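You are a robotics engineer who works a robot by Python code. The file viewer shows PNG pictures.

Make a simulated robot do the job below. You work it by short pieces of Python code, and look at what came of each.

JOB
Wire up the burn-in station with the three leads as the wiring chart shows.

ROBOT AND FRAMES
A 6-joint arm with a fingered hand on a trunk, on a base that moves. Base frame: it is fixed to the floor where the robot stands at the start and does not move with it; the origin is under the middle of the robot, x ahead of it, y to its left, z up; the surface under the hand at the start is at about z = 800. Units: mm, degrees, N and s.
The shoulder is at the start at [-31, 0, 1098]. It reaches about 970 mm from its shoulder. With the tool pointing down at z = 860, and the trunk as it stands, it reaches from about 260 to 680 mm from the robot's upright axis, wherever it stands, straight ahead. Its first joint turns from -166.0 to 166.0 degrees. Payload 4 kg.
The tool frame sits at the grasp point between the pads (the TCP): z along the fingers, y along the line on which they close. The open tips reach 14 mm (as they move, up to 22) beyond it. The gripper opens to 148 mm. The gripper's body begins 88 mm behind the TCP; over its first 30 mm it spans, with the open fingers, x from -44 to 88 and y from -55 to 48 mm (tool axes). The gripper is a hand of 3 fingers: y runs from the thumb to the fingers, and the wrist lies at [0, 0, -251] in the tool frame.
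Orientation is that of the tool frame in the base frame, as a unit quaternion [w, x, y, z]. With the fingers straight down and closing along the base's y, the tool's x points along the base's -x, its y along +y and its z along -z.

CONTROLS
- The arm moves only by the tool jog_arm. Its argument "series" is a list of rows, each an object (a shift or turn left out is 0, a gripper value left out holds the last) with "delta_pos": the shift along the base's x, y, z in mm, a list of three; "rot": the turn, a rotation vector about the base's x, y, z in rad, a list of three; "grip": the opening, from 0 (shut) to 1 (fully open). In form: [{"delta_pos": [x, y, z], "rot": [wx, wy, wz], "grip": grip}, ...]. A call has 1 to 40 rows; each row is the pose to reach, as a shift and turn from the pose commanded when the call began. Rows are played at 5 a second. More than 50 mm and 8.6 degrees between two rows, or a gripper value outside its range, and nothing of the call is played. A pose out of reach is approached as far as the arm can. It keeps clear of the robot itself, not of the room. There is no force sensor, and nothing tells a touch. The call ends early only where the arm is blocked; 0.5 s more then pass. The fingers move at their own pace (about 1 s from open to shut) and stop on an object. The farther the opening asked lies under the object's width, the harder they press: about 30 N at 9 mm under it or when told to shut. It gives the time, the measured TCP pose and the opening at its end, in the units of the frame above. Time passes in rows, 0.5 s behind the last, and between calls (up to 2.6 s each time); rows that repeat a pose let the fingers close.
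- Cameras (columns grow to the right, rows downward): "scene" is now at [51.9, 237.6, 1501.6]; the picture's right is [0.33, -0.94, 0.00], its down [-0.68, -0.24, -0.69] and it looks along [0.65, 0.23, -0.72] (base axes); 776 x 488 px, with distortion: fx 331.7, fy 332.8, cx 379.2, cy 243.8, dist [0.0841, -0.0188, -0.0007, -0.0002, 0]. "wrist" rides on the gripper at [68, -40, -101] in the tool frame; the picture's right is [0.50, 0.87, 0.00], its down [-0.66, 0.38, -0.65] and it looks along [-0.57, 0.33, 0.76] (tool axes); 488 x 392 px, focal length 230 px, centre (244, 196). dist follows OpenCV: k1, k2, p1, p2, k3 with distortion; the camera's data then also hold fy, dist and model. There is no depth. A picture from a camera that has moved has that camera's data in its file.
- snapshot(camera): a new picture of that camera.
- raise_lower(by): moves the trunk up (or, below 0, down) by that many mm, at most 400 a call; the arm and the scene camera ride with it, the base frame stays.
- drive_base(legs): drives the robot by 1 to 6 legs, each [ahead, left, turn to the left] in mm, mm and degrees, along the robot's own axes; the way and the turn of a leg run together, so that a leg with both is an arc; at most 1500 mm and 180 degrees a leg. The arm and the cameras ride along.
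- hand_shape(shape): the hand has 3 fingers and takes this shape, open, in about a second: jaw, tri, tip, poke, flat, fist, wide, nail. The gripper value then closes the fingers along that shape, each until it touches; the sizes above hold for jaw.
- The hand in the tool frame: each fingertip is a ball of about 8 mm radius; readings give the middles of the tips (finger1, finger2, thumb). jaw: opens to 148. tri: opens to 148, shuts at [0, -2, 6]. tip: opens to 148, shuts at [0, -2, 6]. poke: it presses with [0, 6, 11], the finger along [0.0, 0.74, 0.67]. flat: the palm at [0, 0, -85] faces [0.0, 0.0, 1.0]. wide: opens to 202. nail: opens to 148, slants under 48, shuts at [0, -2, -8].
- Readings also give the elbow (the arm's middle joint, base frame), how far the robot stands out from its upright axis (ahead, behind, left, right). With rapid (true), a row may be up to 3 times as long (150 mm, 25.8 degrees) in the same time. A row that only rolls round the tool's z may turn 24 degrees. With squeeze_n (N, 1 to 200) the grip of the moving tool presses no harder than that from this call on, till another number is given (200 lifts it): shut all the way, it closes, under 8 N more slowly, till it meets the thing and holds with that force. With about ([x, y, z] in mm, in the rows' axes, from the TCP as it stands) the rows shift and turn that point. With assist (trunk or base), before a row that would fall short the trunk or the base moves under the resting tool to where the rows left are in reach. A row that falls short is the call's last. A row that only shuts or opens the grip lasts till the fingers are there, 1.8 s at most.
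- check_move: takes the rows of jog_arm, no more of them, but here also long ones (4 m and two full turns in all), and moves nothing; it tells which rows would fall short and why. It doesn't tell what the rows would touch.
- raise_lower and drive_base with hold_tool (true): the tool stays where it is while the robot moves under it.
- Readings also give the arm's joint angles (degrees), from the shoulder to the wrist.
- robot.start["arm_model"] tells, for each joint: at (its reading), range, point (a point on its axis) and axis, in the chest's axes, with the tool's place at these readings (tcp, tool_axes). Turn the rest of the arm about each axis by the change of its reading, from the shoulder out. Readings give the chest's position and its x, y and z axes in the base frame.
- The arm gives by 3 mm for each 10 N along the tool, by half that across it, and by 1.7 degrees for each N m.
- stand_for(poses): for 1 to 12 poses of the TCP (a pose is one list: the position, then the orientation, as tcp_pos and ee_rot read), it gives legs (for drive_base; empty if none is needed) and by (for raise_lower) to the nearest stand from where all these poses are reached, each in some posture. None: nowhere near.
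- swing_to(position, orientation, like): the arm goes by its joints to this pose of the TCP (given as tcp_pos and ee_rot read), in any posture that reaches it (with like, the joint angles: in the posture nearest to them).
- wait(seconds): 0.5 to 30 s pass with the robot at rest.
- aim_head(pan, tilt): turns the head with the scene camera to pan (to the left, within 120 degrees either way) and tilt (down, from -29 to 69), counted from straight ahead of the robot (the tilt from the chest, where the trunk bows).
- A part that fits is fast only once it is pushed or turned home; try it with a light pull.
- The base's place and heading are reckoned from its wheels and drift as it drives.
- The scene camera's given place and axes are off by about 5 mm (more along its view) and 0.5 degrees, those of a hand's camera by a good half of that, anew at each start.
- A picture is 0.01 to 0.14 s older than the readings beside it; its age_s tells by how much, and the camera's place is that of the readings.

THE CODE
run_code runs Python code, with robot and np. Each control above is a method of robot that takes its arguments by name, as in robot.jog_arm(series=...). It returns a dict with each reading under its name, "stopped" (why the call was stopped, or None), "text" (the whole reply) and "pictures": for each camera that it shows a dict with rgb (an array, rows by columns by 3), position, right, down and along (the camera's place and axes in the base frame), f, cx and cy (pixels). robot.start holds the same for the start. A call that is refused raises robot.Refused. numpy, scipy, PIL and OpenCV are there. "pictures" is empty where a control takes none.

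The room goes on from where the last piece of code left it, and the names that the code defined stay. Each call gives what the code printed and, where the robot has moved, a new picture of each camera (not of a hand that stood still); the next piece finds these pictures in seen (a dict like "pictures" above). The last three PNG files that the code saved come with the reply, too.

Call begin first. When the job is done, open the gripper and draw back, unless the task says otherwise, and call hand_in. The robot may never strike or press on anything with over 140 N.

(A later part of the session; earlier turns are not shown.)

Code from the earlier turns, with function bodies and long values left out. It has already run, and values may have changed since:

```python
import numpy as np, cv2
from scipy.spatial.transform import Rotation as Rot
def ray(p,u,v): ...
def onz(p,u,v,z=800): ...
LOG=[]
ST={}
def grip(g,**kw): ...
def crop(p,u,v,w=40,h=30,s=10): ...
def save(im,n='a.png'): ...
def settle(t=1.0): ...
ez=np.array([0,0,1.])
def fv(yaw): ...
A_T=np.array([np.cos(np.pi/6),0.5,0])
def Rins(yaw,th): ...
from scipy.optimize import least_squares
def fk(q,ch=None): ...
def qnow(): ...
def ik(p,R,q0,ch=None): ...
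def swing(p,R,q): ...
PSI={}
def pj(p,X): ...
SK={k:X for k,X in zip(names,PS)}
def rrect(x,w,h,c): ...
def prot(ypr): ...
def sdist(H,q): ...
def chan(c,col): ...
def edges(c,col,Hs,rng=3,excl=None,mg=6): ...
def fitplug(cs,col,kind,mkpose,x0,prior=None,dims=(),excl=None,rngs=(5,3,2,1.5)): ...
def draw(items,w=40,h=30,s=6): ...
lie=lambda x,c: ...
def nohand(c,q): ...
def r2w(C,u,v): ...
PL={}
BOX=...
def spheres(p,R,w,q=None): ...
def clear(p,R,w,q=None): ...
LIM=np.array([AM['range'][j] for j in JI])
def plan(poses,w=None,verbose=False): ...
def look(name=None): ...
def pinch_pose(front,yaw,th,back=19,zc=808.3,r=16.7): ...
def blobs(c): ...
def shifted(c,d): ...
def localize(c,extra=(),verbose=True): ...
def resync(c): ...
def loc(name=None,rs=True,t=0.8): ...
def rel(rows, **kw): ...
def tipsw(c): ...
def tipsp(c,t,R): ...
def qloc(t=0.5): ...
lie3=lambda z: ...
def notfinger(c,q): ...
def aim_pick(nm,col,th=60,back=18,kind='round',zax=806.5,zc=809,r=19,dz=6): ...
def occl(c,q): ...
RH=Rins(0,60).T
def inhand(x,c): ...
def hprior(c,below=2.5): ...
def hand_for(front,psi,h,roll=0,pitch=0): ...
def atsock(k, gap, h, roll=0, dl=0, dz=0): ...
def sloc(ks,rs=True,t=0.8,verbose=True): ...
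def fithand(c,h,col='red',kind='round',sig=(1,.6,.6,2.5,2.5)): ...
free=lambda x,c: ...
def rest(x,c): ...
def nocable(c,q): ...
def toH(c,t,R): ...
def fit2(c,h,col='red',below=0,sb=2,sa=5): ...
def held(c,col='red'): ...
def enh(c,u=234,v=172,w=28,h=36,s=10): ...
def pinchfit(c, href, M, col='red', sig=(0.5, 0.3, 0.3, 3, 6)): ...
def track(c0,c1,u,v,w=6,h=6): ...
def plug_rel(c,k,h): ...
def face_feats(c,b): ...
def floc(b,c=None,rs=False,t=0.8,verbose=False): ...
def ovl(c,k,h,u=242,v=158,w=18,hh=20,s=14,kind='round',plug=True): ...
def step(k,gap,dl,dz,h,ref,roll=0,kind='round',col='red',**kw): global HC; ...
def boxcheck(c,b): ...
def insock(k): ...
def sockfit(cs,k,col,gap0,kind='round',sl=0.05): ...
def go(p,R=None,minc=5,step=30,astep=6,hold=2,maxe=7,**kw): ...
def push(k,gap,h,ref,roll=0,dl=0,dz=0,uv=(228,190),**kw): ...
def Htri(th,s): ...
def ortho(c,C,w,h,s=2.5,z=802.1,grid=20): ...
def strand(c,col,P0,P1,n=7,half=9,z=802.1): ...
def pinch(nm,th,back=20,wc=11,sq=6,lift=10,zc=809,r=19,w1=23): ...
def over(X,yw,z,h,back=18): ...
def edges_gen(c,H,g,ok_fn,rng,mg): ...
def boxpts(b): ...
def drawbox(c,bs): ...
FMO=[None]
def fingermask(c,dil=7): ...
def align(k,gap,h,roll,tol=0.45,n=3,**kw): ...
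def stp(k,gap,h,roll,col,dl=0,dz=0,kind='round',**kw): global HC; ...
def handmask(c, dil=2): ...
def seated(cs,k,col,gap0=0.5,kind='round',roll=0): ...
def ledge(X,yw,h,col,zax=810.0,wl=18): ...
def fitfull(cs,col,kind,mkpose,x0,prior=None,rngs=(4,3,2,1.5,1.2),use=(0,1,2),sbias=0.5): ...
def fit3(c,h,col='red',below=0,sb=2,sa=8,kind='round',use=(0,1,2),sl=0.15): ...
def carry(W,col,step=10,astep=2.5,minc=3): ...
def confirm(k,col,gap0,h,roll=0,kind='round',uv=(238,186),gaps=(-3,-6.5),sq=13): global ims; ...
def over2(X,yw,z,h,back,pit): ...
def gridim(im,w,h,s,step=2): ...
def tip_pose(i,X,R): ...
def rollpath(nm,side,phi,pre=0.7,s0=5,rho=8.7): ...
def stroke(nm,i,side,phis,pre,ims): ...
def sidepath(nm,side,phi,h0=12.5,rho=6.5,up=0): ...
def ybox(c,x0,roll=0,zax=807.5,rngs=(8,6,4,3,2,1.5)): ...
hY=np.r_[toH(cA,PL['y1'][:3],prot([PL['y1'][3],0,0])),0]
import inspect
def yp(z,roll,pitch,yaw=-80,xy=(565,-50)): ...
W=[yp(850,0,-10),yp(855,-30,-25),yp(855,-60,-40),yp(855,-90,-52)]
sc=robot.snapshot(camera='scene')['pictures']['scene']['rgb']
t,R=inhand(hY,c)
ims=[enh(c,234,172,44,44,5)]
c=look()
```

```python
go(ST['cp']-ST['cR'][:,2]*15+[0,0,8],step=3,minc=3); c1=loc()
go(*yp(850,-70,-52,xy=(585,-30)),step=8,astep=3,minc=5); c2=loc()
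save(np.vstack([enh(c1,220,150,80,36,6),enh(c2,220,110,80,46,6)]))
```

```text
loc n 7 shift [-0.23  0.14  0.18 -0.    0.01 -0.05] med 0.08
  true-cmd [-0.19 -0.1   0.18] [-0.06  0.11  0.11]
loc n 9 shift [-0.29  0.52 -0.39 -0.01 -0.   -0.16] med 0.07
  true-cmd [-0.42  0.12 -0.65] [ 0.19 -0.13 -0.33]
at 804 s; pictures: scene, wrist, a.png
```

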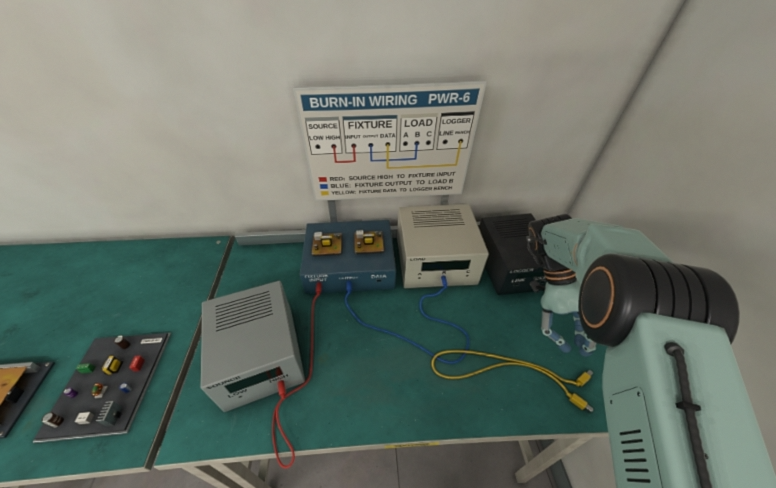

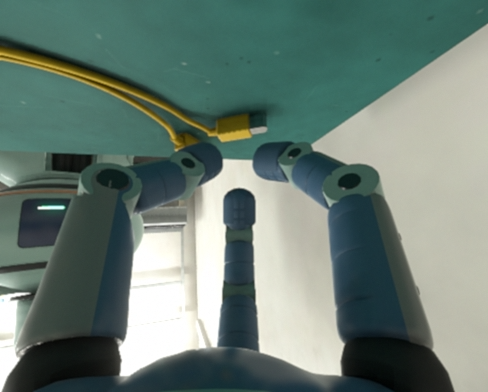

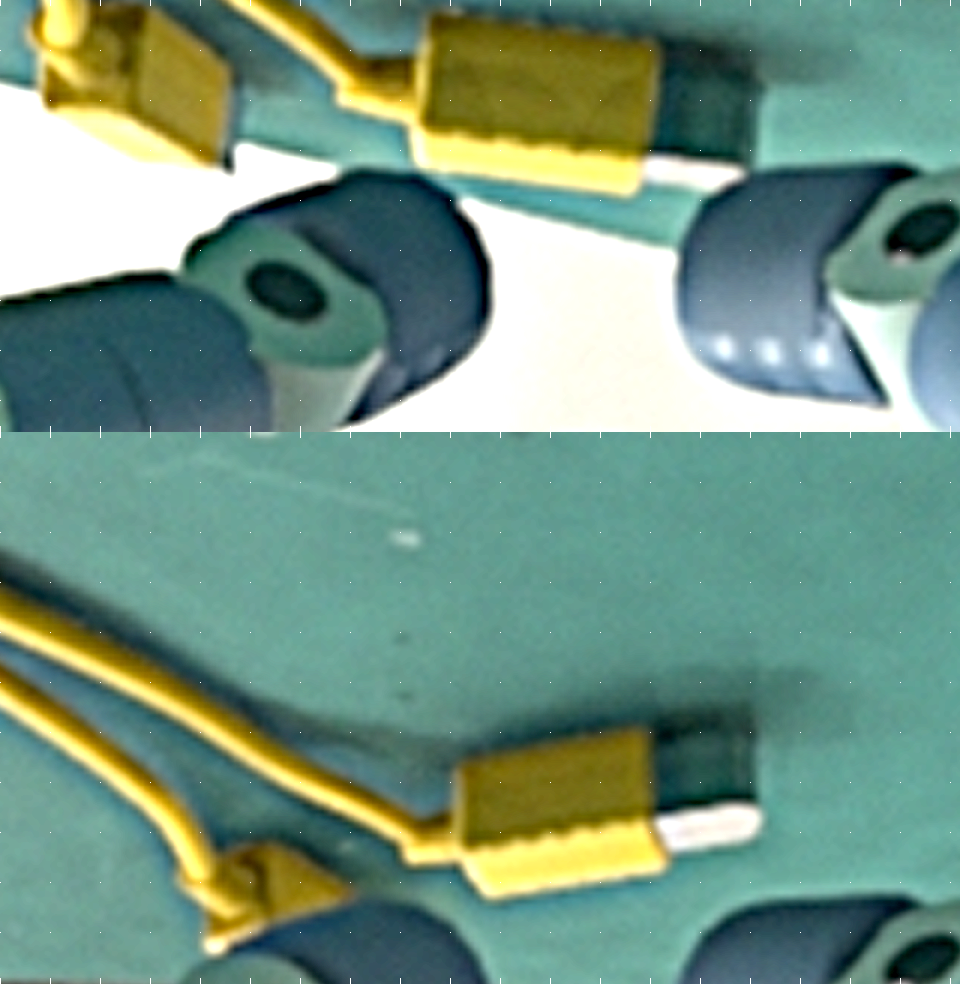

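```python
PL['y1'],it=ybox(c2,[onz_ for onz_ in (566,-44,-50)],rngs=(12,10,8,6,4,3,2,1.5))
save(draw([it[0]],w=50,h=30,s=8))
def hskew(s,th=56,back=19,zc=1.0,r=15):
    # in-hand 6-vector for an on-edge plug pinched with the hand yawed by -s
    R=Rins(-s,th); Mw=np.array([-back,0,zc]); p=Mw-R@(-0.5*r*A_T+6*ez)
    t=RH.T@R.T@(-p); Rp=RH.T@R.T; e=Rot.from_matrix(Rp).as_euler('ZYX',degrees=True)
    return np.r_[t,e[0],-e[1],e[2]]
for s in (0,15,20,25): print(s,hskew(s))
print(BOX)
for k in ('DATA','BENCH'):
    for s in (15,20,25):
        h=hskew(s); p,R=atsock(k,5,h,roll=90)
        sols=[]
        for q0 in ([30,50,100,0,-50,0],[30,50,100,60,-50,100],[30,50,100,-60,-50,-100],[30,50,100,-60,-50,100],[30,50,100,180,50,0],[0,50,100,90,50,0],[0,50,100,-90,50,0]):
            q,e=ik(p,R,np.array(q0,float)); q=(q+180)%360-180
            if e<1 and not any(np.abs(q-x).max()<2 for x in sols): sols.append(q)
        print(k,s,[q.round(0).tolist() for q in sols],[(round(a,1),b,c_) for a,b,c_ in clear(p,R,12,sols[0])[:4]])
```

```text
fit [ 544.06  -52.47 -108.57] [0.46 0.57 1.37] 0.4
0 [20.47  0.   -9.17  0.    4.   -0.  ]
15 [19.82  4.92 -9.21 15.03  3.86 -1.04]
20 [19.33  6.5  -9.25 20.04  3.76 -1.37]
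25 [18.69  8.03 -9.29 25.05  3.62 -1.69]
{'src': (array([289.28, 586.7 , 844.97]), 39.3, 169, 198, 930), 'fix': (array([601.68, 521.51, 844.88]), 22.5, 248, 160, 888), 'load': (array([700.53, 286.89, 844.82]), 22.5, 212, 200, 932), 'log': (array([752.75,  70.83, 844.78]), 26.1, 148, 190, 920)}
DATA 15 [[-23.0, 67.0, 95.0, -36.0, -66.0, 164.0], [-23.0, 67.0, 95.0, 144.0, 66.0, -16.0]] [(np.float64(4.1), 'f1tip', 'fix'), (np.float64(4.4), 'f2kn', 'table'), (np.float64(11.5), 'f1dj', 'fix'), (np.float64(12.3), 'thtip', 'fix')]
DATA 20 [[-23.0, 65.0, 96.0, -38.0, -61.0, 168.0], [-23.0, 65.0, 96.0, 142.0, 61.0, -12.0]] [(np.float64(4.4), 'f1tip', 'fix'), (np.float64(9.6), 'f2kn', 'table'), (np.float64(11.3), 'thtip', 'fix'), (np.float64(11.6), 'f1dj', 'fix')]
DATA 25 [[-23.0, 63.0, 96.0, -40.0, -56.0, 173.0], [-23.0, 63.0, 96.0, 140.0, 56.0, -7.0]] [(np.float64(4.8), 'f1tip', 'fix'), (np.float64(10.3), 'thtip', 'fix'), (np.float64(11.7), 'f1dj', 'fix'), (np.float64(15.0), 'f2kn', 'table')]
BENCH 15 [[20.0, 81.0, 54.0, 90.0, 76.0, 19.0], [20.0, 81.0, 54.0, -90.0, -76.0, -160.0]] [(np.float64(4.3), 'f2kn', 'table'), (np.float64(4.4), 'f1tip', 'log'), (np.float64(12.0), 'f1dj', 'log'), (np.float64(12.6), 'thtip', 'log')]
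BENCH 20 [[19.0, 79.0, 55.0, 87.0, 73.0, 24.0], [19.0, 79.0, 55.0, -93.0, -73.0, -156.0]] [(np.float64(4.7), 'f1tip', 'log'), (np.float64(9.5), 'f2kn', 'table'), (np.float64(11.6), 'thtip', 'log'), (np.float64(12.1), 'f1dj', 'log')]
BENCH 25 [[19.0, 77.0, 56.0, 83.0, 71.0, 29.0], [19.0, 77.0, 56.0, -97.0, -71.0, -151.0]] [(np.float64(5.1), 'f1tip', 'log'), (np.float64(10.6), 'thtip', 'log'), (np.float64(12.3), 'f1dj', 'log'), (np.float64(15.0), 'f2kn', 'table')]
at 804 s; pictures: a.png
```

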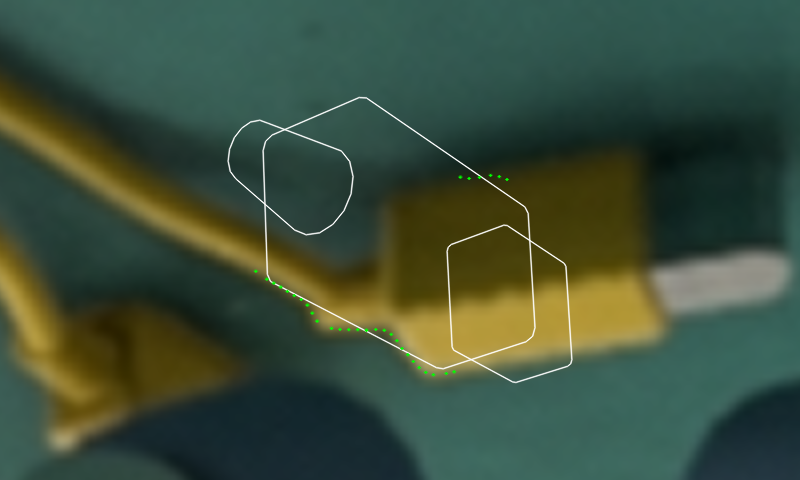

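```python
def bp(c,uv,z):
    s=least_squares(lambda x:pj(c,np.array([x[0],x[1],z]))[0]-uv,[550,-40]); return np.r_[s.x,z]
a=bp(c2,np.array([140+660/6,64+(845-432)/6]),815); b=bp(c2,np.array([140+478/6,64+(870-432)/6]),815); print(a,b,np.degrees(np.arctan2(*(a-b)[1::-1])))
PL['y1'],it=ybox(c2,[a[0],a[1],np.degrees(np.arctan2(*(a-b)[1::-1]))],rngs=(5,4,3,2,1.5))
PLf,it2=ybox(c2,[a[0],a[1],np.degrees(np.arctan2(*(a-b)[1::-1]))],roll=90,zax=806.5,rngs=(5,4,3,2,1.5))
save(draw([it[0],it2[0]],w=40,h=24,s=8))
sc=robot.snapshot(camera='scene')['pictures']['scene']
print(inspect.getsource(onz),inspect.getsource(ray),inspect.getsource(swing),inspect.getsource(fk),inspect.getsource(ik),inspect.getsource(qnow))
for uv in [(348,300),(355,317),(370,326),(400,337),(425,351),(450,362),(470,350),(318,300),(380,281),(348,286)]:
    print(uv,onz(sc,*uv,802.5).round(0))
```

```text
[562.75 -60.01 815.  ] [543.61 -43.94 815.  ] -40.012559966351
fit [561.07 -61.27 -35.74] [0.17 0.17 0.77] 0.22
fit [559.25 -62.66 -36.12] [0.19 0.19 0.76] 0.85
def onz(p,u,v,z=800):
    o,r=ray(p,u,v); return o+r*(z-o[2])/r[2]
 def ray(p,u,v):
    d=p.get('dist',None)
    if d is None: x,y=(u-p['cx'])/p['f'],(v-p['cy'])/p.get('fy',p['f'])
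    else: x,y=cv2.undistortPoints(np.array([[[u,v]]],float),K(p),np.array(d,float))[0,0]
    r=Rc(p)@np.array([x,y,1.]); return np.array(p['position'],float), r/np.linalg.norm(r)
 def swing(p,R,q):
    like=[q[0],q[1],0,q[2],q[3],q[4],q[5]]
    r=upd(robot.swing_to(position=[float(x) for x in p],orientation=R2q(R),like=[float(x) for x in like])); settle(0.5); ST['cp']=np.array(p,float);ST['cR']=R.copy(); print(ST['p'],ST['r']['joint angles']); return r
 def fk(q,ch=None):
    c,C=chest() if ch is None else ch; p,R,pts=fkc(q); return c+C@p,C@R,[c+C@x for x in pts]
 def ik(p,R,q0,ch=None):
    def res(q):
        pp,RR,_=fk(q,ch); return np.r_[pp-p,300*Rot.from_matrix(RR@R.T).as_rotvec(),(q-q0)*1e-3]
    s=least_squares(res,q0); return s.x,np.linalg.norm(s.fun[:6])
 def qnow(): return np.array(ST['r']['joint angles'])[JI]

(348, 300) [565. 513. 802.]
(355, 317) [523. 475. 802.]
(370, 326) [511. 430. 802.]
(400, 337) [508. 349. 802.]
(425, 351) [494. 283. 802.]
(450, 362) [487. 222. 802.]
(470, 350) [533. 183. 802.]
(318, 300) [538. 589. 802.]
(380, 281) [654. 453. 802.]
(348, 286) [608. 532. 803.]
at 804 s; pictures: a.png
```

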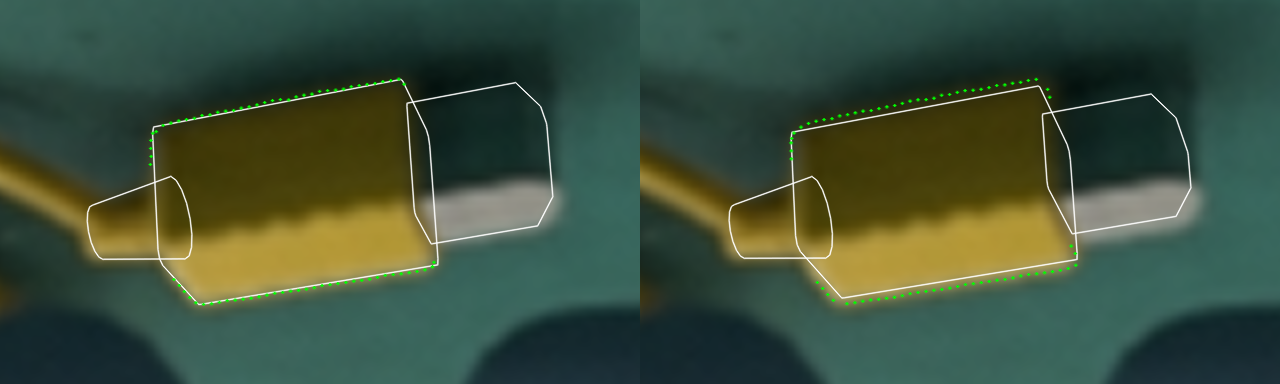

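```python
def pinch_pose_s(front,yaw,s,th,back=18,zc=809,r=19):
    R=Rins(yaw-s,th); Mw=np.array(front[:3],float)-back*fv(yaw); Mw[2]=zc
    return Mw-R@(-0.5*r*A_T+6*ez),R
g,Rg=pinch_pose_s(PL['y1'],PL['y1'][3],17,56)
print(plan([(g+[0,0,45],Rg),(g+[0,0,20],Rg),(g,Rg)],w=30,verbose=True))
grip(32/148)
go(g+[0,0,50],Rg,step=15,astep=5); go(g+[0,0,22],Rg,step=10); c=loc()
PL['y1'],it=ybox(c,PL['y1'][[0,1,3]],rngs=(4,3,2,1.5)); save(draw([it[0]],w=40,h=30,s=8))
```

```text
[546.66 -51.03 865.23] [-13.  47. 123.  69. -56.  54.] 40.5 ('thtip', 'table') None
[546.66 -51.03 840.23] [-13.  51. 121.  67. -56.  57.] 19.3 ('f2tip', 'table') None
[546.66 -51.03 820.23] [-13.  55. 119.  66. -57.  59.] -0.7 ('f2tip', 'table') None
((np.float64(-0.6580751451101605), 'f2tip', 'table'), None)
loc n 11 shift [ 0.3   0.45 -0.43  0.02  0.01 -0.04] med 0.07
  true-cmd [ 0.7   0.26 -0.02] [ 0.07 -0.02 -0.13]
fit [561.66 -60.9  -35.61] [0.18 0.16 0.52] -1.05
at 811 s; pictures: scene, wrist, a.png
```

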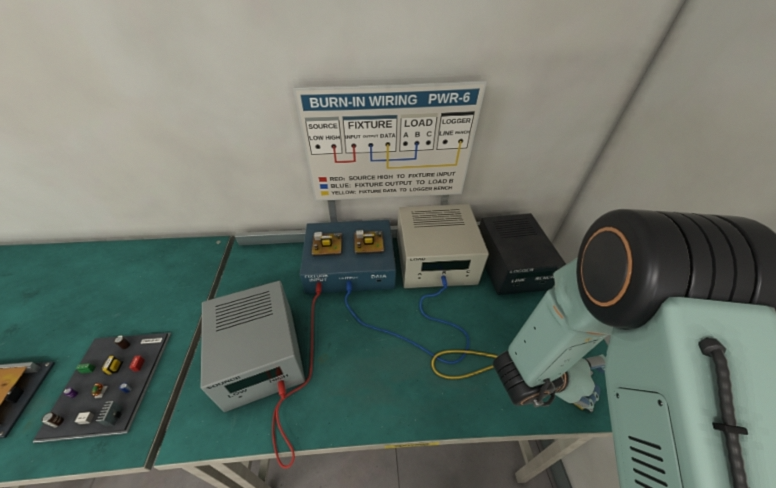

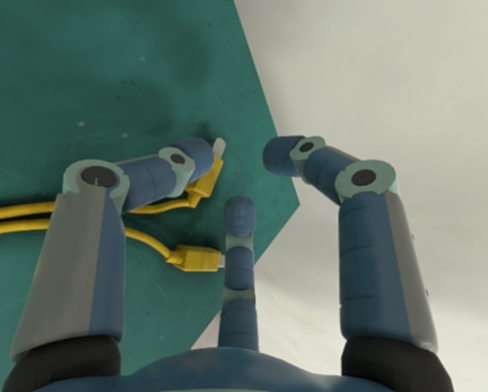

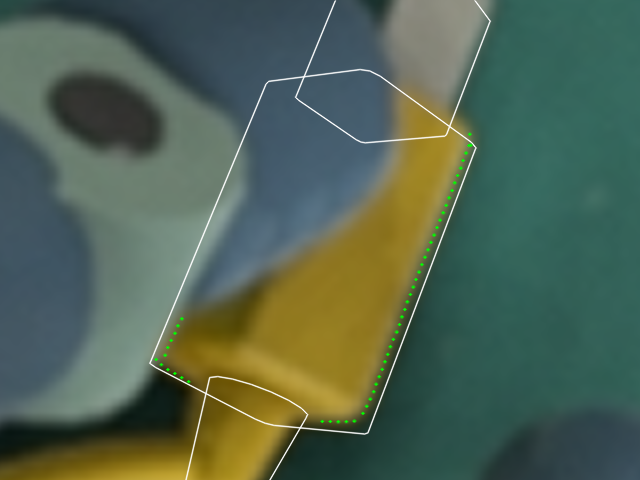

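```python
FMO[0]=None
x,sd,it,e=fitfull([c1,c2],'yellow','box',lambda x,c:([x[0],x[1],807.5],prot([x[2],0,0])),PL['y1'][[0,1,3]],use=(0,),rngs=(3,2,1.5)); print(x,sd,e)
PL['y1']=np.array([(x[0]+PL['y1'][0])/2,(x[1]+PL['y1'][1])/2,807.5,(x[2]+PL['y1'][3])/2]); print(PL['y1'])
def pinch_s(nm,s,th=56,back=18,wc=9,sq=8,lift=12,zc=809,r=19,w1=25):
    yaw=PL[nm][3]; Rp=prot([yaw,0,0]); g,Rg=pinch_pose_s(PL[nm],yaw,s,th,zc=zc,r=r,back=back)
    go(g+[0,0,3],Rg,minc=-3,step=6); c=loc(); print(tipsp(c,PL[nm][:3],Rp).round(1).tolist()); c0=c
    rel([(g+[0,0,0.5],w1),(g+[0,0,-0.5],None),(g+[0,0,-1],None)],squeeze_n=sq); c=loc(rs=False,t=1.5); print(ST['r']['width'],tipsp(c,PL[nm][:3],Rp).round(1).tolist()); cB=c
    rel([(g+[0,0,-2],wc),(g+[0,0,-2.7],None),(g+[0,0,-2.7],None)]); cA=loc(rs=False,t=2); print(ST['r']['width'],tipsp(cA,PL[nm][:3],Rp).round(1).tolist())
    go(g+[0,0,lift],Rg,minc=-10,step=3); c=loc(); print(ST['r']['width'],(c['tips']@RH).round(1).tolist())
    save(np.hstack([enh(x,s=6) for x in (c0,cB,cA,c)])); return cA,c
cA,c=pinch_s('y1',17)
```

```text
[561.12 -61.7  -36.33] [0.14 0.13 0.64] 0.3581245857211805
[561.39 -61.3  807.5  -35.97]
loc n 11 shift [ 0.32  0.31  0.62 -0.02  0.1   0.04] med 0.1
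  true-cmd [0.59 0.09 4.38] [-0.09  0.46  0.25]
[[-0.1, -4.7, 36.6], [-22.8, -19.3, 11.0], [-13.0, 19.9, 6.9]]
loc n 8 shift [1.03 0.02 0.96 0.02 0.12 0.03] med 0.1
  true-cmd [1.72 0.61 4.1 ] [-0.35  1.01  0.29]
24.6 [[-1.0, -2.6, 28.5], [-20.7, -16.7, 8.9], [-12.5, 17.9, 4.1]]
loc n 7 shift [ 0.56  0.89 -0.4   0.    0.01  0.05] med 0.06
  true-cmd [-1.38  1.01 -0.28] [-0.35 -0.21  0.01]
8.9 [[-10.7, -1.1, 16.9], [-17.0, -11.3, 14.8], [-16.1, 9.0, 3.0]]
loc n 9 shift [ 0.17  0.58 -1.   -0.01  0.    0.01] med 0.08
  true-cmd [-1.05 -0.23 -2.36] [-0.33 -0.41  0.25]
8.3 [[10.3, 0.6, 7.3], [2.9, -11.1, -7.5], [2.3, 10.6, -8.4]]
at 822 s; pictures: scene, wrist, a.png
```

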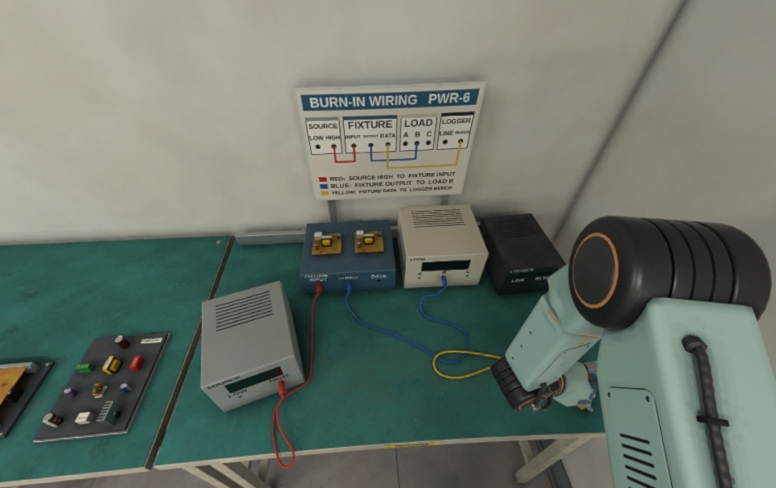

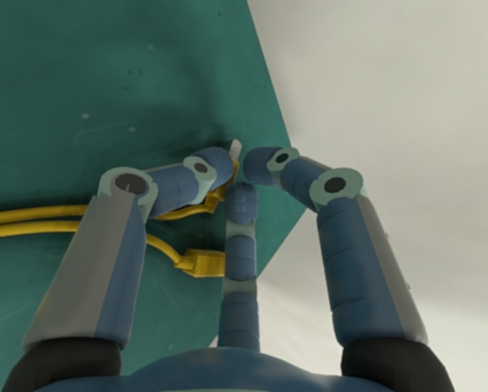

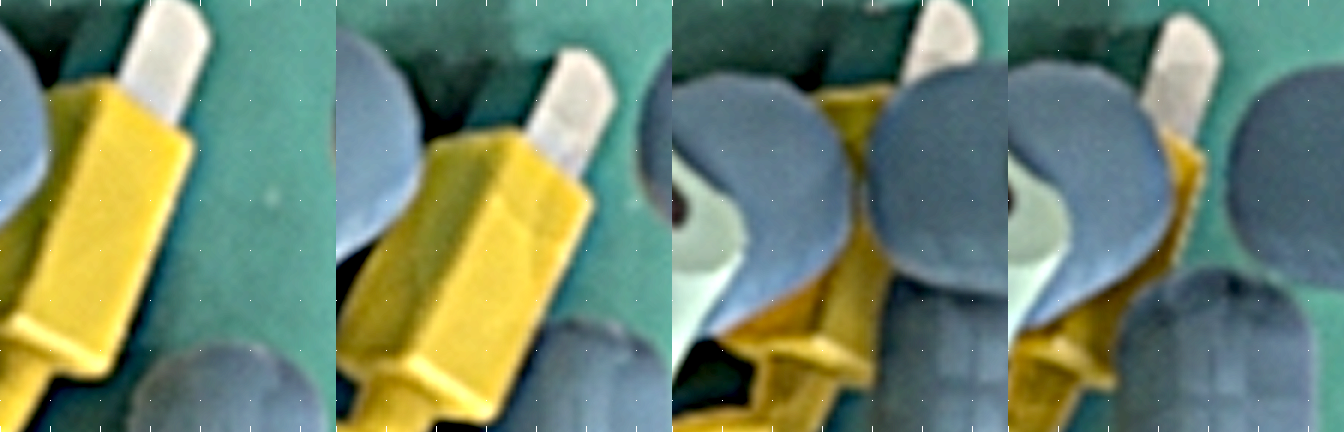

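```python
go(ST['cp']+[0,0,15],step=5,minc=-3); grip(50/148); go(ST['cp']+[0,0,15],step=8); c=loc()
save(crop(c,200,220,70,80,6))
```

```text
loc n 11 shift [ 0.69  0.8  -0.57  0.01  0.05  0.06] med 0.1
  true-cmd [ 0.3  -0.16 -0.93] [ 0.01 -0.05 -0.01]
at 826 s; pictures: scene, wrist, a.png
```

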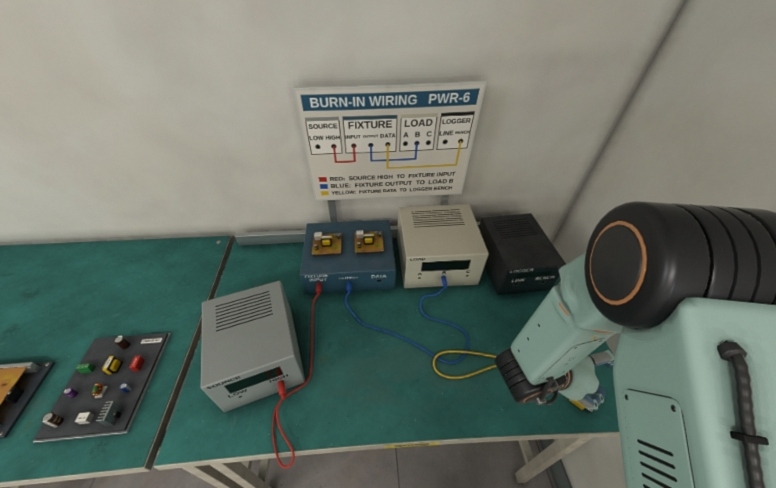

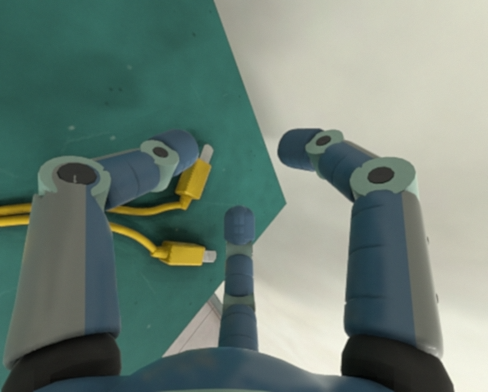

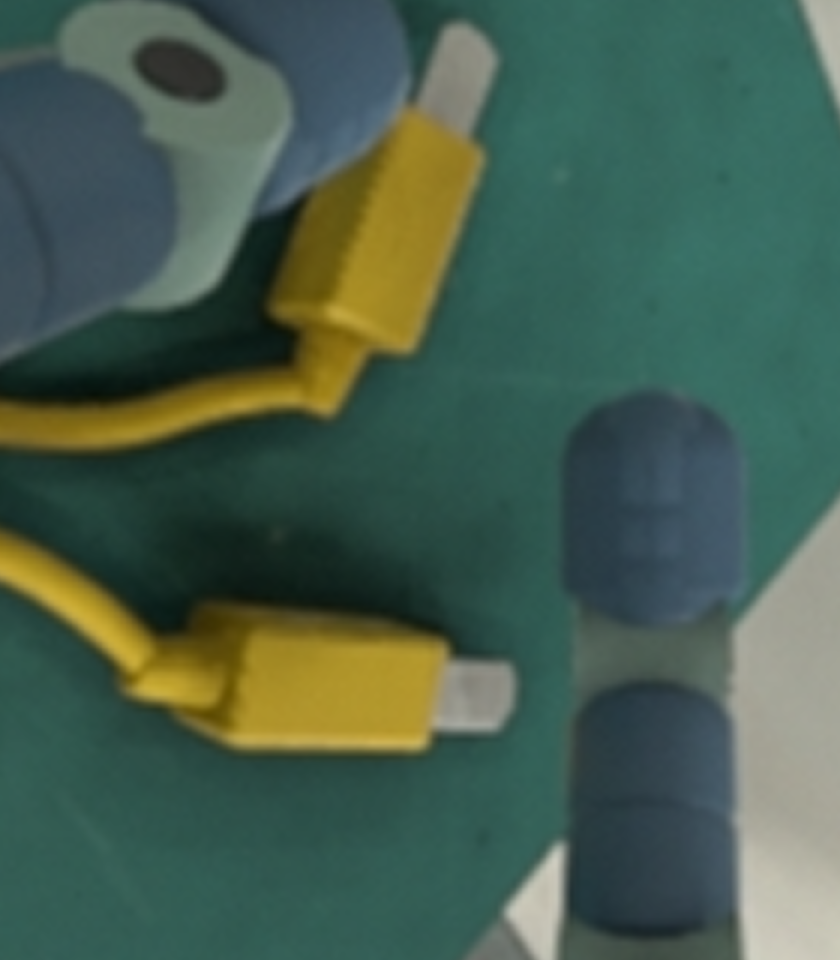

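```python
PL['y1'],it=ybox(c,PL['y1'][[0,1,3]],rngs=(6,4,3,2,1.5)); PL['y2'],it2=ybox(c,PL['y2'][[0,1,3]],rngs=(6,4,3,2,1.5)); save(draw([it[0],it2[0]],w=30,h=30,s=8),'b.png')
g,Rg=pinch_pose_s(PL['y1'],PL['y1'][3],0,33,back=17)
print(plan([(g+[0,0,25],Rg),(g,Rg)],w=30,verbose=True))
for nm,cc,rad in spheres(g,Rg,30)[:15]: print(nm,cc.round(0),round(cc[2]-rad-800,1))
```

```text
fit [559.04 -64.12 -34.14] [0.12 0.13 0.46] -0.05
fit [ 492.59  -50.53 -115.85] [0.1  0.16 0.28] 0.22
[548.86 -57.22 844.21] [  1.  40. 125.  45. -25.  47.] 24.9 ('f2tip', 'table') None
[548.86 -57.22 819.21] [  1.  44. 123.  41. -27.  51.] -0.1 ('f2tip', 'table') None
((np.float64(-0.08927807002999089), 'f2tip', 'table'), None)
f1tip [568. -70. 827.] 18.7
f1dj [567. -70. 851.] 42.2
f1kn [568. -70. 883.] 72.8
f1pr [548. -57. 900.] 88.6
f1base [535. -48. 918.] 102.1
f2tip [532. -70. 808.] -0.1
f2dj [513. -70. 822.] 13.1
f2kn [485. -70. 839.] 28.8
f2pr [482. -57. 865.] 53.6
f2base [474. -48. 885.] 69.5
thtip [555. -37. 808.] -0.1
thdj [547. -19. 822.] 13.1
thkn [538.   7. 839.] 28.8
thpr [524.   4. 865.] 53.6
thbase [513.   9. 885.] 69.5
at 826 s; pictures: b.png
```

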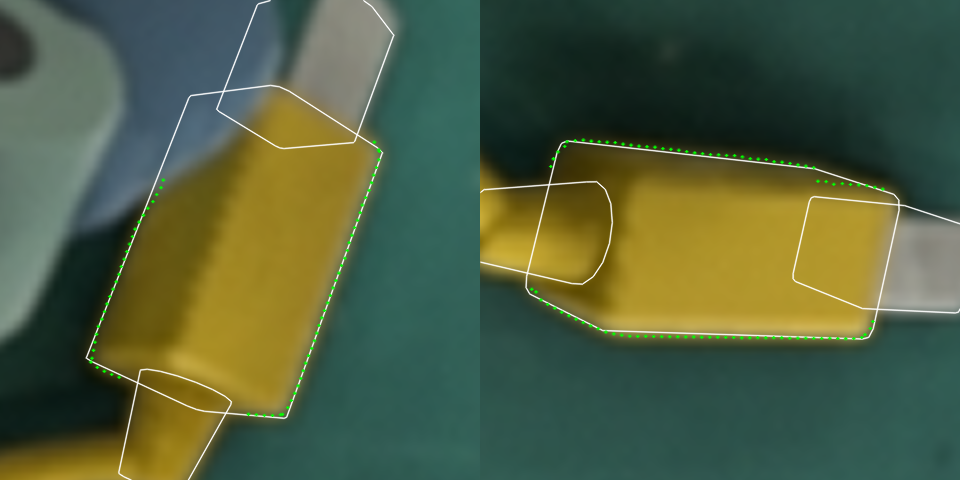

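```python
g,Rg=pinch_pose_s(PL['y1'],PL['y1'][3],0,33,back=19)
go(g+[0,0,28],Rg,step=10,astep=4); grip(30/148); c=loc()
cA,c=pinch_s('y1',0,th=33,back=19,wc=12,sq=6,lift=6,w1=24)
```

```text
loc n 10 shift [ 0.31  0.33 -0.1   0.01  0.08 -0.04] med 0.09
  true-cmd [-0.53  0.28 -0.49] [ 0.06  0.19 -0.32]
loc n 8 shift [ 0.4   0.46 -0.41  0.    0.03 -0.05] med 0.1
  true-cmd [ 0.28  0.52 -0.45] [ 0.05  0.14 -0.34]
[[8.0, 0.4, 21.1], [-19.8, -19.9, 3.8], [-21.1, 20.2, 3.1]]
loc n 8 shift [-0.01  0.7   0.29 -0.01  0.06 -0.01] med 0.05
  true-cmd [-0.08  0.03  1.47] [ 0.04 -0.06 -0.02]
23.9 [[4.4, -0.1, 17.1], [-20.3, -17.6, 1.8], [-18.8, 16.0, 1.9]]
loc n 8 shift [ 0.5   0.97  0.02 -0.01  0.03  0.01] med 0.14
  true-cmd [0.24 0.12 1.64] [-0.11 -0.17  0.02]
15.9 [[-1.5, 1.1, 13.7], [-16.9, -12.6, 2.7], [-17.1, 11.8, 1.3]]
loc n 8 shift [ 0.64  0.4  -0.48 -0.01  0.06  0.03] med 0.06
  true-cmd [ 0.8  -0.56  0.52] [-0.02 -0.04  0.2 ]
15.1 [[9.9, 1.0, 8.5], [1.3, -12.6, -9.7], [1.6, 11.6, -9.7]]
at 840 s; pictures: scene, wrist, a.png
```

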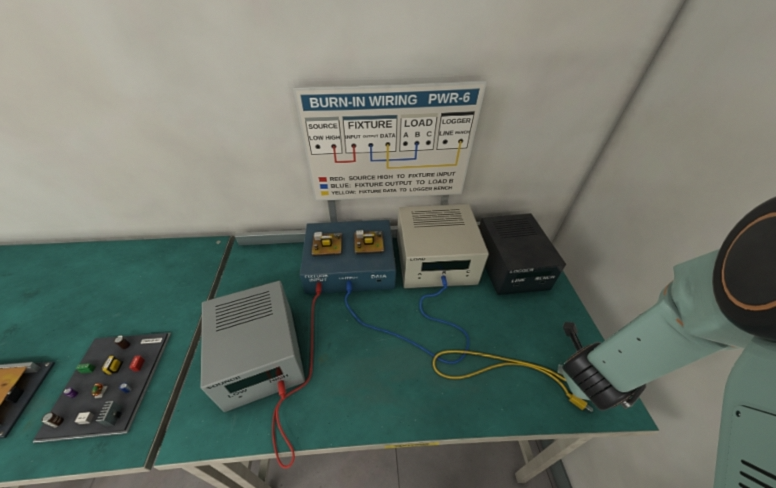

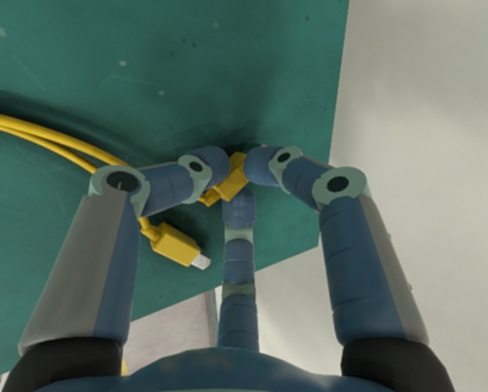

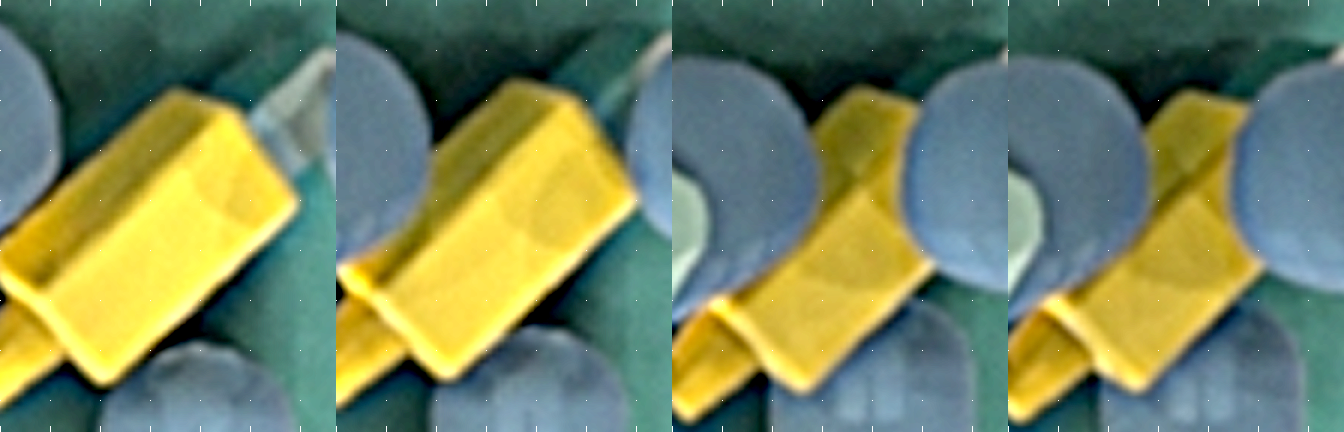

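```python
tgt=np.array([620,-55,807.5,-60.]); g,Rg=pinch_pose_s(tgt,tgt[3],0,33,back=19)
print(plan([(g+[0,0,8],Rg),(g,Rg)],verbose=True))
go(g+[0,0,8],Rg,step=6,astep=2.5,minc=2); c=loc(); print(ST['r']['width'])
go(g+[0,0,-0.5],Rg,step=3,minc=-3); rel([(g+[0,0,1],26),(g+[0,0,2],None),(g+[0,0,2],None)]); settle(0.6); grip(32/148)
go(g+[0,0,25],Rg,step=8,minc=-4)
g,Rg=pinch_pose_s(tgt,tgt[3],17,56); go(g+[0,0,30],Rg,step=10,astep=4); c3=loc()
PL['y1'],it=ybox(c3,tgt[[0,1,3]],rngs=(8,6,4,3,2,1.5)); save(draw([it[0]],w=40,h=30,s=8))
```

```text
[612.85 -42.62 827.21] [ -6.  49. 101. 105. -32.  14.] 8.8 ('f2tip', 'table') None
[612.85 -42.62 819.21] [ -6.  50. 101. 104. -31.  16.] 1.9 ('f2tip', 'table') None
((np.float64(1.9395023354009027), 'f2tip', 'table'), None)
loc n 7 shift [-0.2   0.34 -1.    0.06  0.05  0.03] med 0.16
  true-cmd [-1.66  0.08 -0.27] [-0.11 -0.05  0.24]
15.1
loc n 3 shift [ 0.2   0.15  0.05 -0.02 -0.02 -0.04] med 0.03
  true-cmd [ 0.64 -0.95  0.24] [ 0.12 -0.    0.03]
fit [623.34 -53.12 -51.12] [0.4  0.42 1.42] 1.51
at 851 s; pictures: scene, wrist, a.png
```

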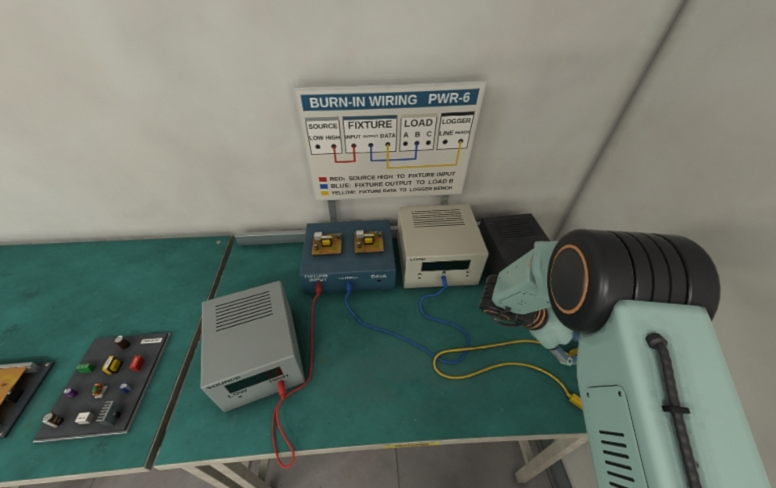

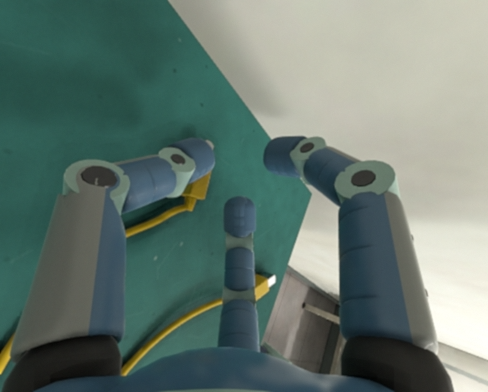

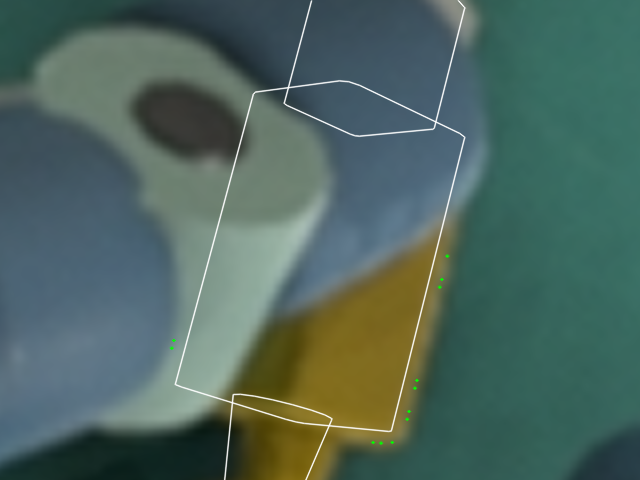

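```python
grip(56/148); tgt=np.array([622,-54,807.5,-53.]); g,Rg=pinch_pose_s(tgt,tgt[3],17,56); go(g+[0,0,20],Rg,step=6,astep=4,minc=2); c3=loc()
PL['y1'],it=ybox(c3,tgt[[0,1,3]],rngs=(6,4,3,2,1.5)); save(draw([it[0]],w=40,h=36,s=8))
```

```text
loc n 5 shift [ 0.    0.37 -0.39 -0.02  0.03 -0.05] med 0.04
  true-cmd [0.61 0.58 0.54] [-0.25 -0.12 -0.23]
fit [621.93 -53.29 -50.2 ] [0.08 0.09 0.32] 0.19
at 854 s; pictures: scene, wrist, a.png
```

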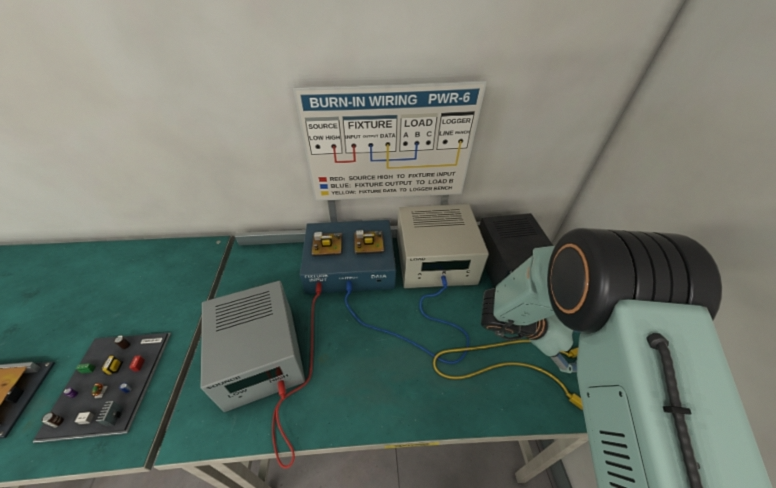

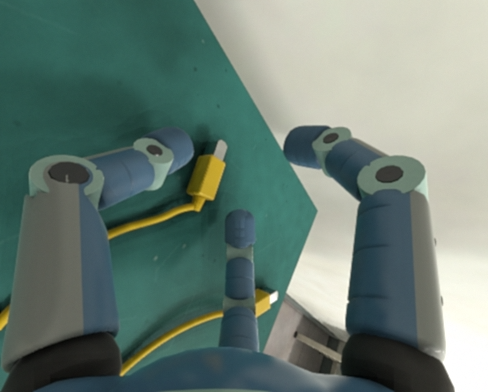

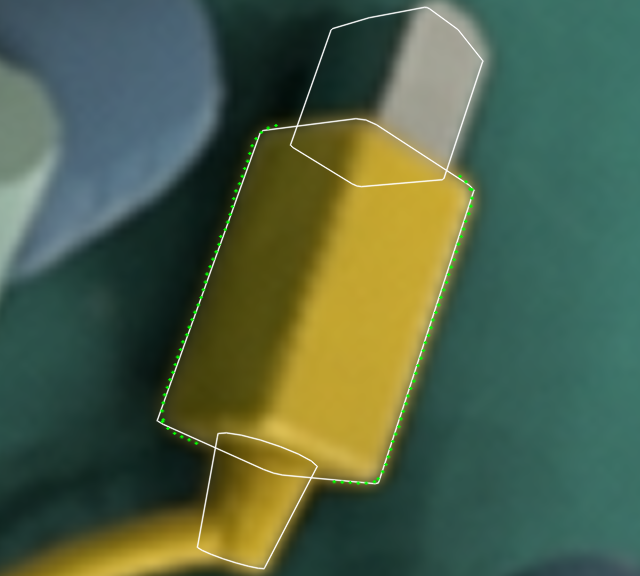

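```python
cY1=c3; PY1=PL['y1'].copy()
grip(31/148); settle(0.5)
cA,c=pinch_s('y1',17)
```

```text
loc n 4 shift [-0.19  0.01 -0.33 -0.06  0.03 -0.05] med 0.08
  true-cmd [-0.63  0.17 -1.2 ] [ 0.05 -0.03 -0.13]
[[-0.8, -5.9, 30.5], [-25.4, -19.2, 2.2], [-14.3, 19.0, 1.3]]
loc n 5 shift [ 0.04 -0.16 -0.12 -0.07  0.01 -0.06] med 0.07
  true-cmd [-0.49 -0.88  0.86] [-0.02 -0.06 -0.03]
25.3 [[-1.3, -5.8, 26.3], [-23.2, -17.5, 0.6], [-13.1, 15.6, 1.3]]
loc n 5 shift [ 0.04  0.82 -0.55 -0.06  0.03 -0.04] med 0.08
  true-cmd [ 0.1  -0.44  1.02] [-0.04  0.01  0.05]
14.1 [[-12.9, -1.1, 15.5], [-21.1, -12.6, 2.8], [-13.5, 10.9, 2.8]]
loc n 5 shift [-0.07  0.19 -0.8  -0.01  0.    0.01] med 0.09
  true-cmd [-0.43 -0.55  0.09] [0.08 0.01 0.32]
14.4 [[4.1, 0.5, 4.7], [0.6, -11.5, -8.0], [0.9, 11.8, -8.3]]
at 865 s; pictures: scene, wrist, a.png
```

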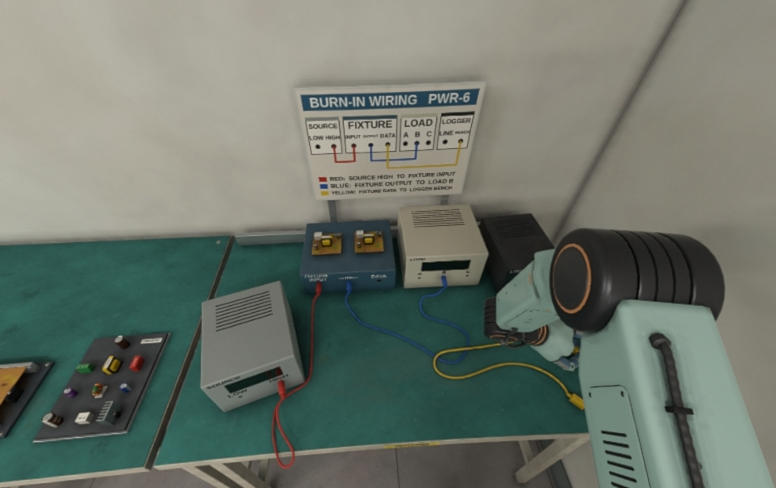

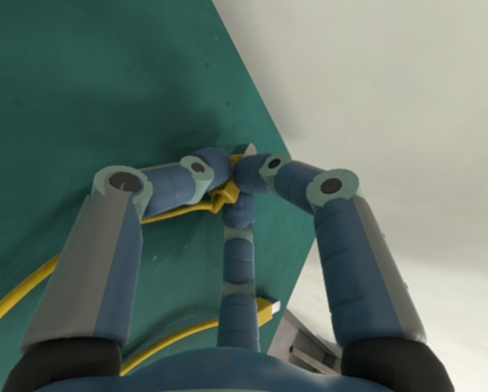

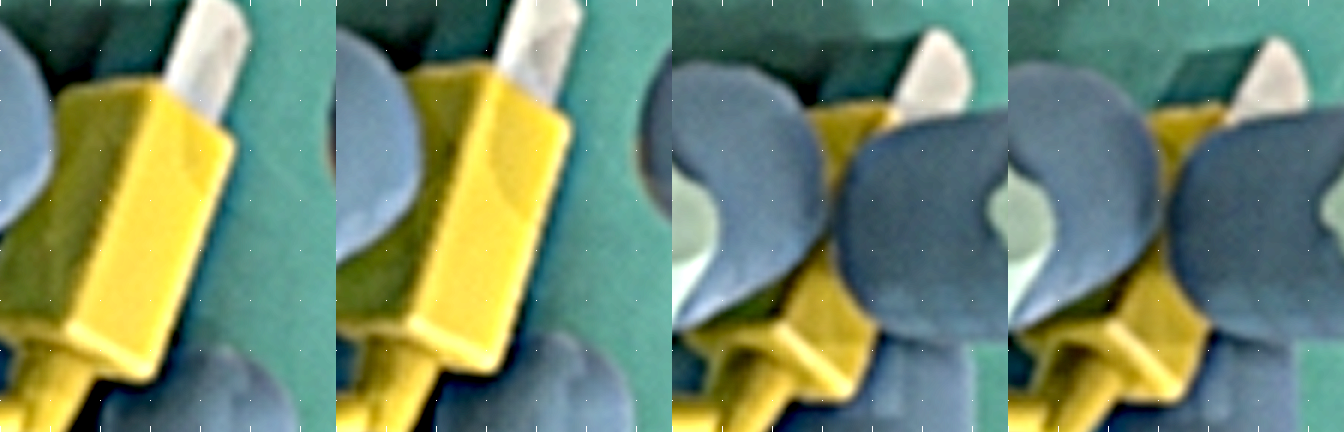

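```python
cH1=c; cA1=cA
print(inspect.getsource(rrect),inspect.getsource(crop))
def wire(c,t,R,D,u=None,v=None,w=26,h=30,s=12,k=None,gam=0.7):
    L,W,H,lt,wt,ht,tl,tw,th=[D[x] for x in ('L','W','H','lt','wt','ht','tl','tw','th')]
    def rc(x,a,b): return np.array([[x,a/2,b/2],[x,-a/2,b/2],[x,-a/2,-b/2],[x,a/2,-b/2]])
    if u is None: u,v=pj(c,t+R@[-4,0,0])[0]; u,v=int(round(u)),int(round(v))
    im=crop(c,u,v,w,h,s).astype(np.float32); im=im+0.8*(im-cv2.GaussianBlur(im,(0,0),1.2*s)); im=(255*np.clip(im/190,0,1)**gam).astype(np.uint8).copy()
    T=lambda P:np.round(((pj(c,P)-[u-w,v-h])*s-.5)*16).astype(np.int32)
    cam=R.T@(c['position']-t)
    for secs,col in (([rc(-L,W,H),rc(0,W,H)],(255,0,0)),([rc(0,wt,ht),rc(lt-tl,wt,ht),rc(lt,wt-2*tw,ht-2*th)],(255,0,255))):
        faces=[secs[0][::-1],secs[-1]]+[np.array([a[i],a[(i+1)%4],b[(i+1)%4],b[i]]) for a,b in zip(secs[:-1],secs[1:]) for i in range(4)]
        cen=np.vstack(secs).mean(0)
        for F in faces:
            n=np.cross(F[1]-F[0],F[2]-F[0]); n*=np.sign(n@(F.mean(0)-cen))
            if n@(cam-F[0])>0: cv2.polylines(im,[T(F@R.T+t)],True,col,1,cv2.LINE_AA,4)
    if k is not None:
        Rs=prot([PSI[k],0,0]); cv2.polylines(im,[T(rc(0,12.4,8.6)@Rs.T+SK[k])],True,(255,255,0),1,cv2.LINE_AA,4)
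    return im
DY=dict(L=26,W=13,H=15,lt=14,wt=7.6,ht=12,tl=3,tw=1.8,th=0.8)
P0=np.array([561.12,-61.7,807.5]); R0=prot([-36.3,0,0])
i0=[i for i,x in enumerate(LOG) if x is cY1][0]
save(np.vstack([np.hstack([wire(cY1,PY1[:3],prot([PY1[3],0,0]),DY),wire(LOG[i0+1],PY1[:3],prot([PY1[3],0,0]),DY)]),np.hstack([wire(c1,P0,R0,DY,h=18),wire(c2,P0,R0,DY,h=18)])]))
```

```text
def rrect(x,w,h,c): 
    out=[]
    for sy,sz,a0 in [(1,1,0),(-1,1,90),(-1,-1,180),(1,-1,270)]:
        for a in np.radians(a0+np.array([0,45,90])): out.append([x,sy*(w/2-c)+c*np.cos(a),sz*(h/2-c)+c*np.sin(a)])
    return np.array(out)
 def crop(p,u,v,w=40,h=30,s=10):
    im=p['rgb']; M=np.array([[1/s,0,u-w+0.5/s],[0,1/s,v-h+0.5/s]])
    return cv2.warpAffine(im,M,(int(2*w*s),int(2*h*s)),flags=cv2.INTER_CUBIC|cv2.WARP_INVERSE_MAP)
at 865 s; pictures: a.png
```

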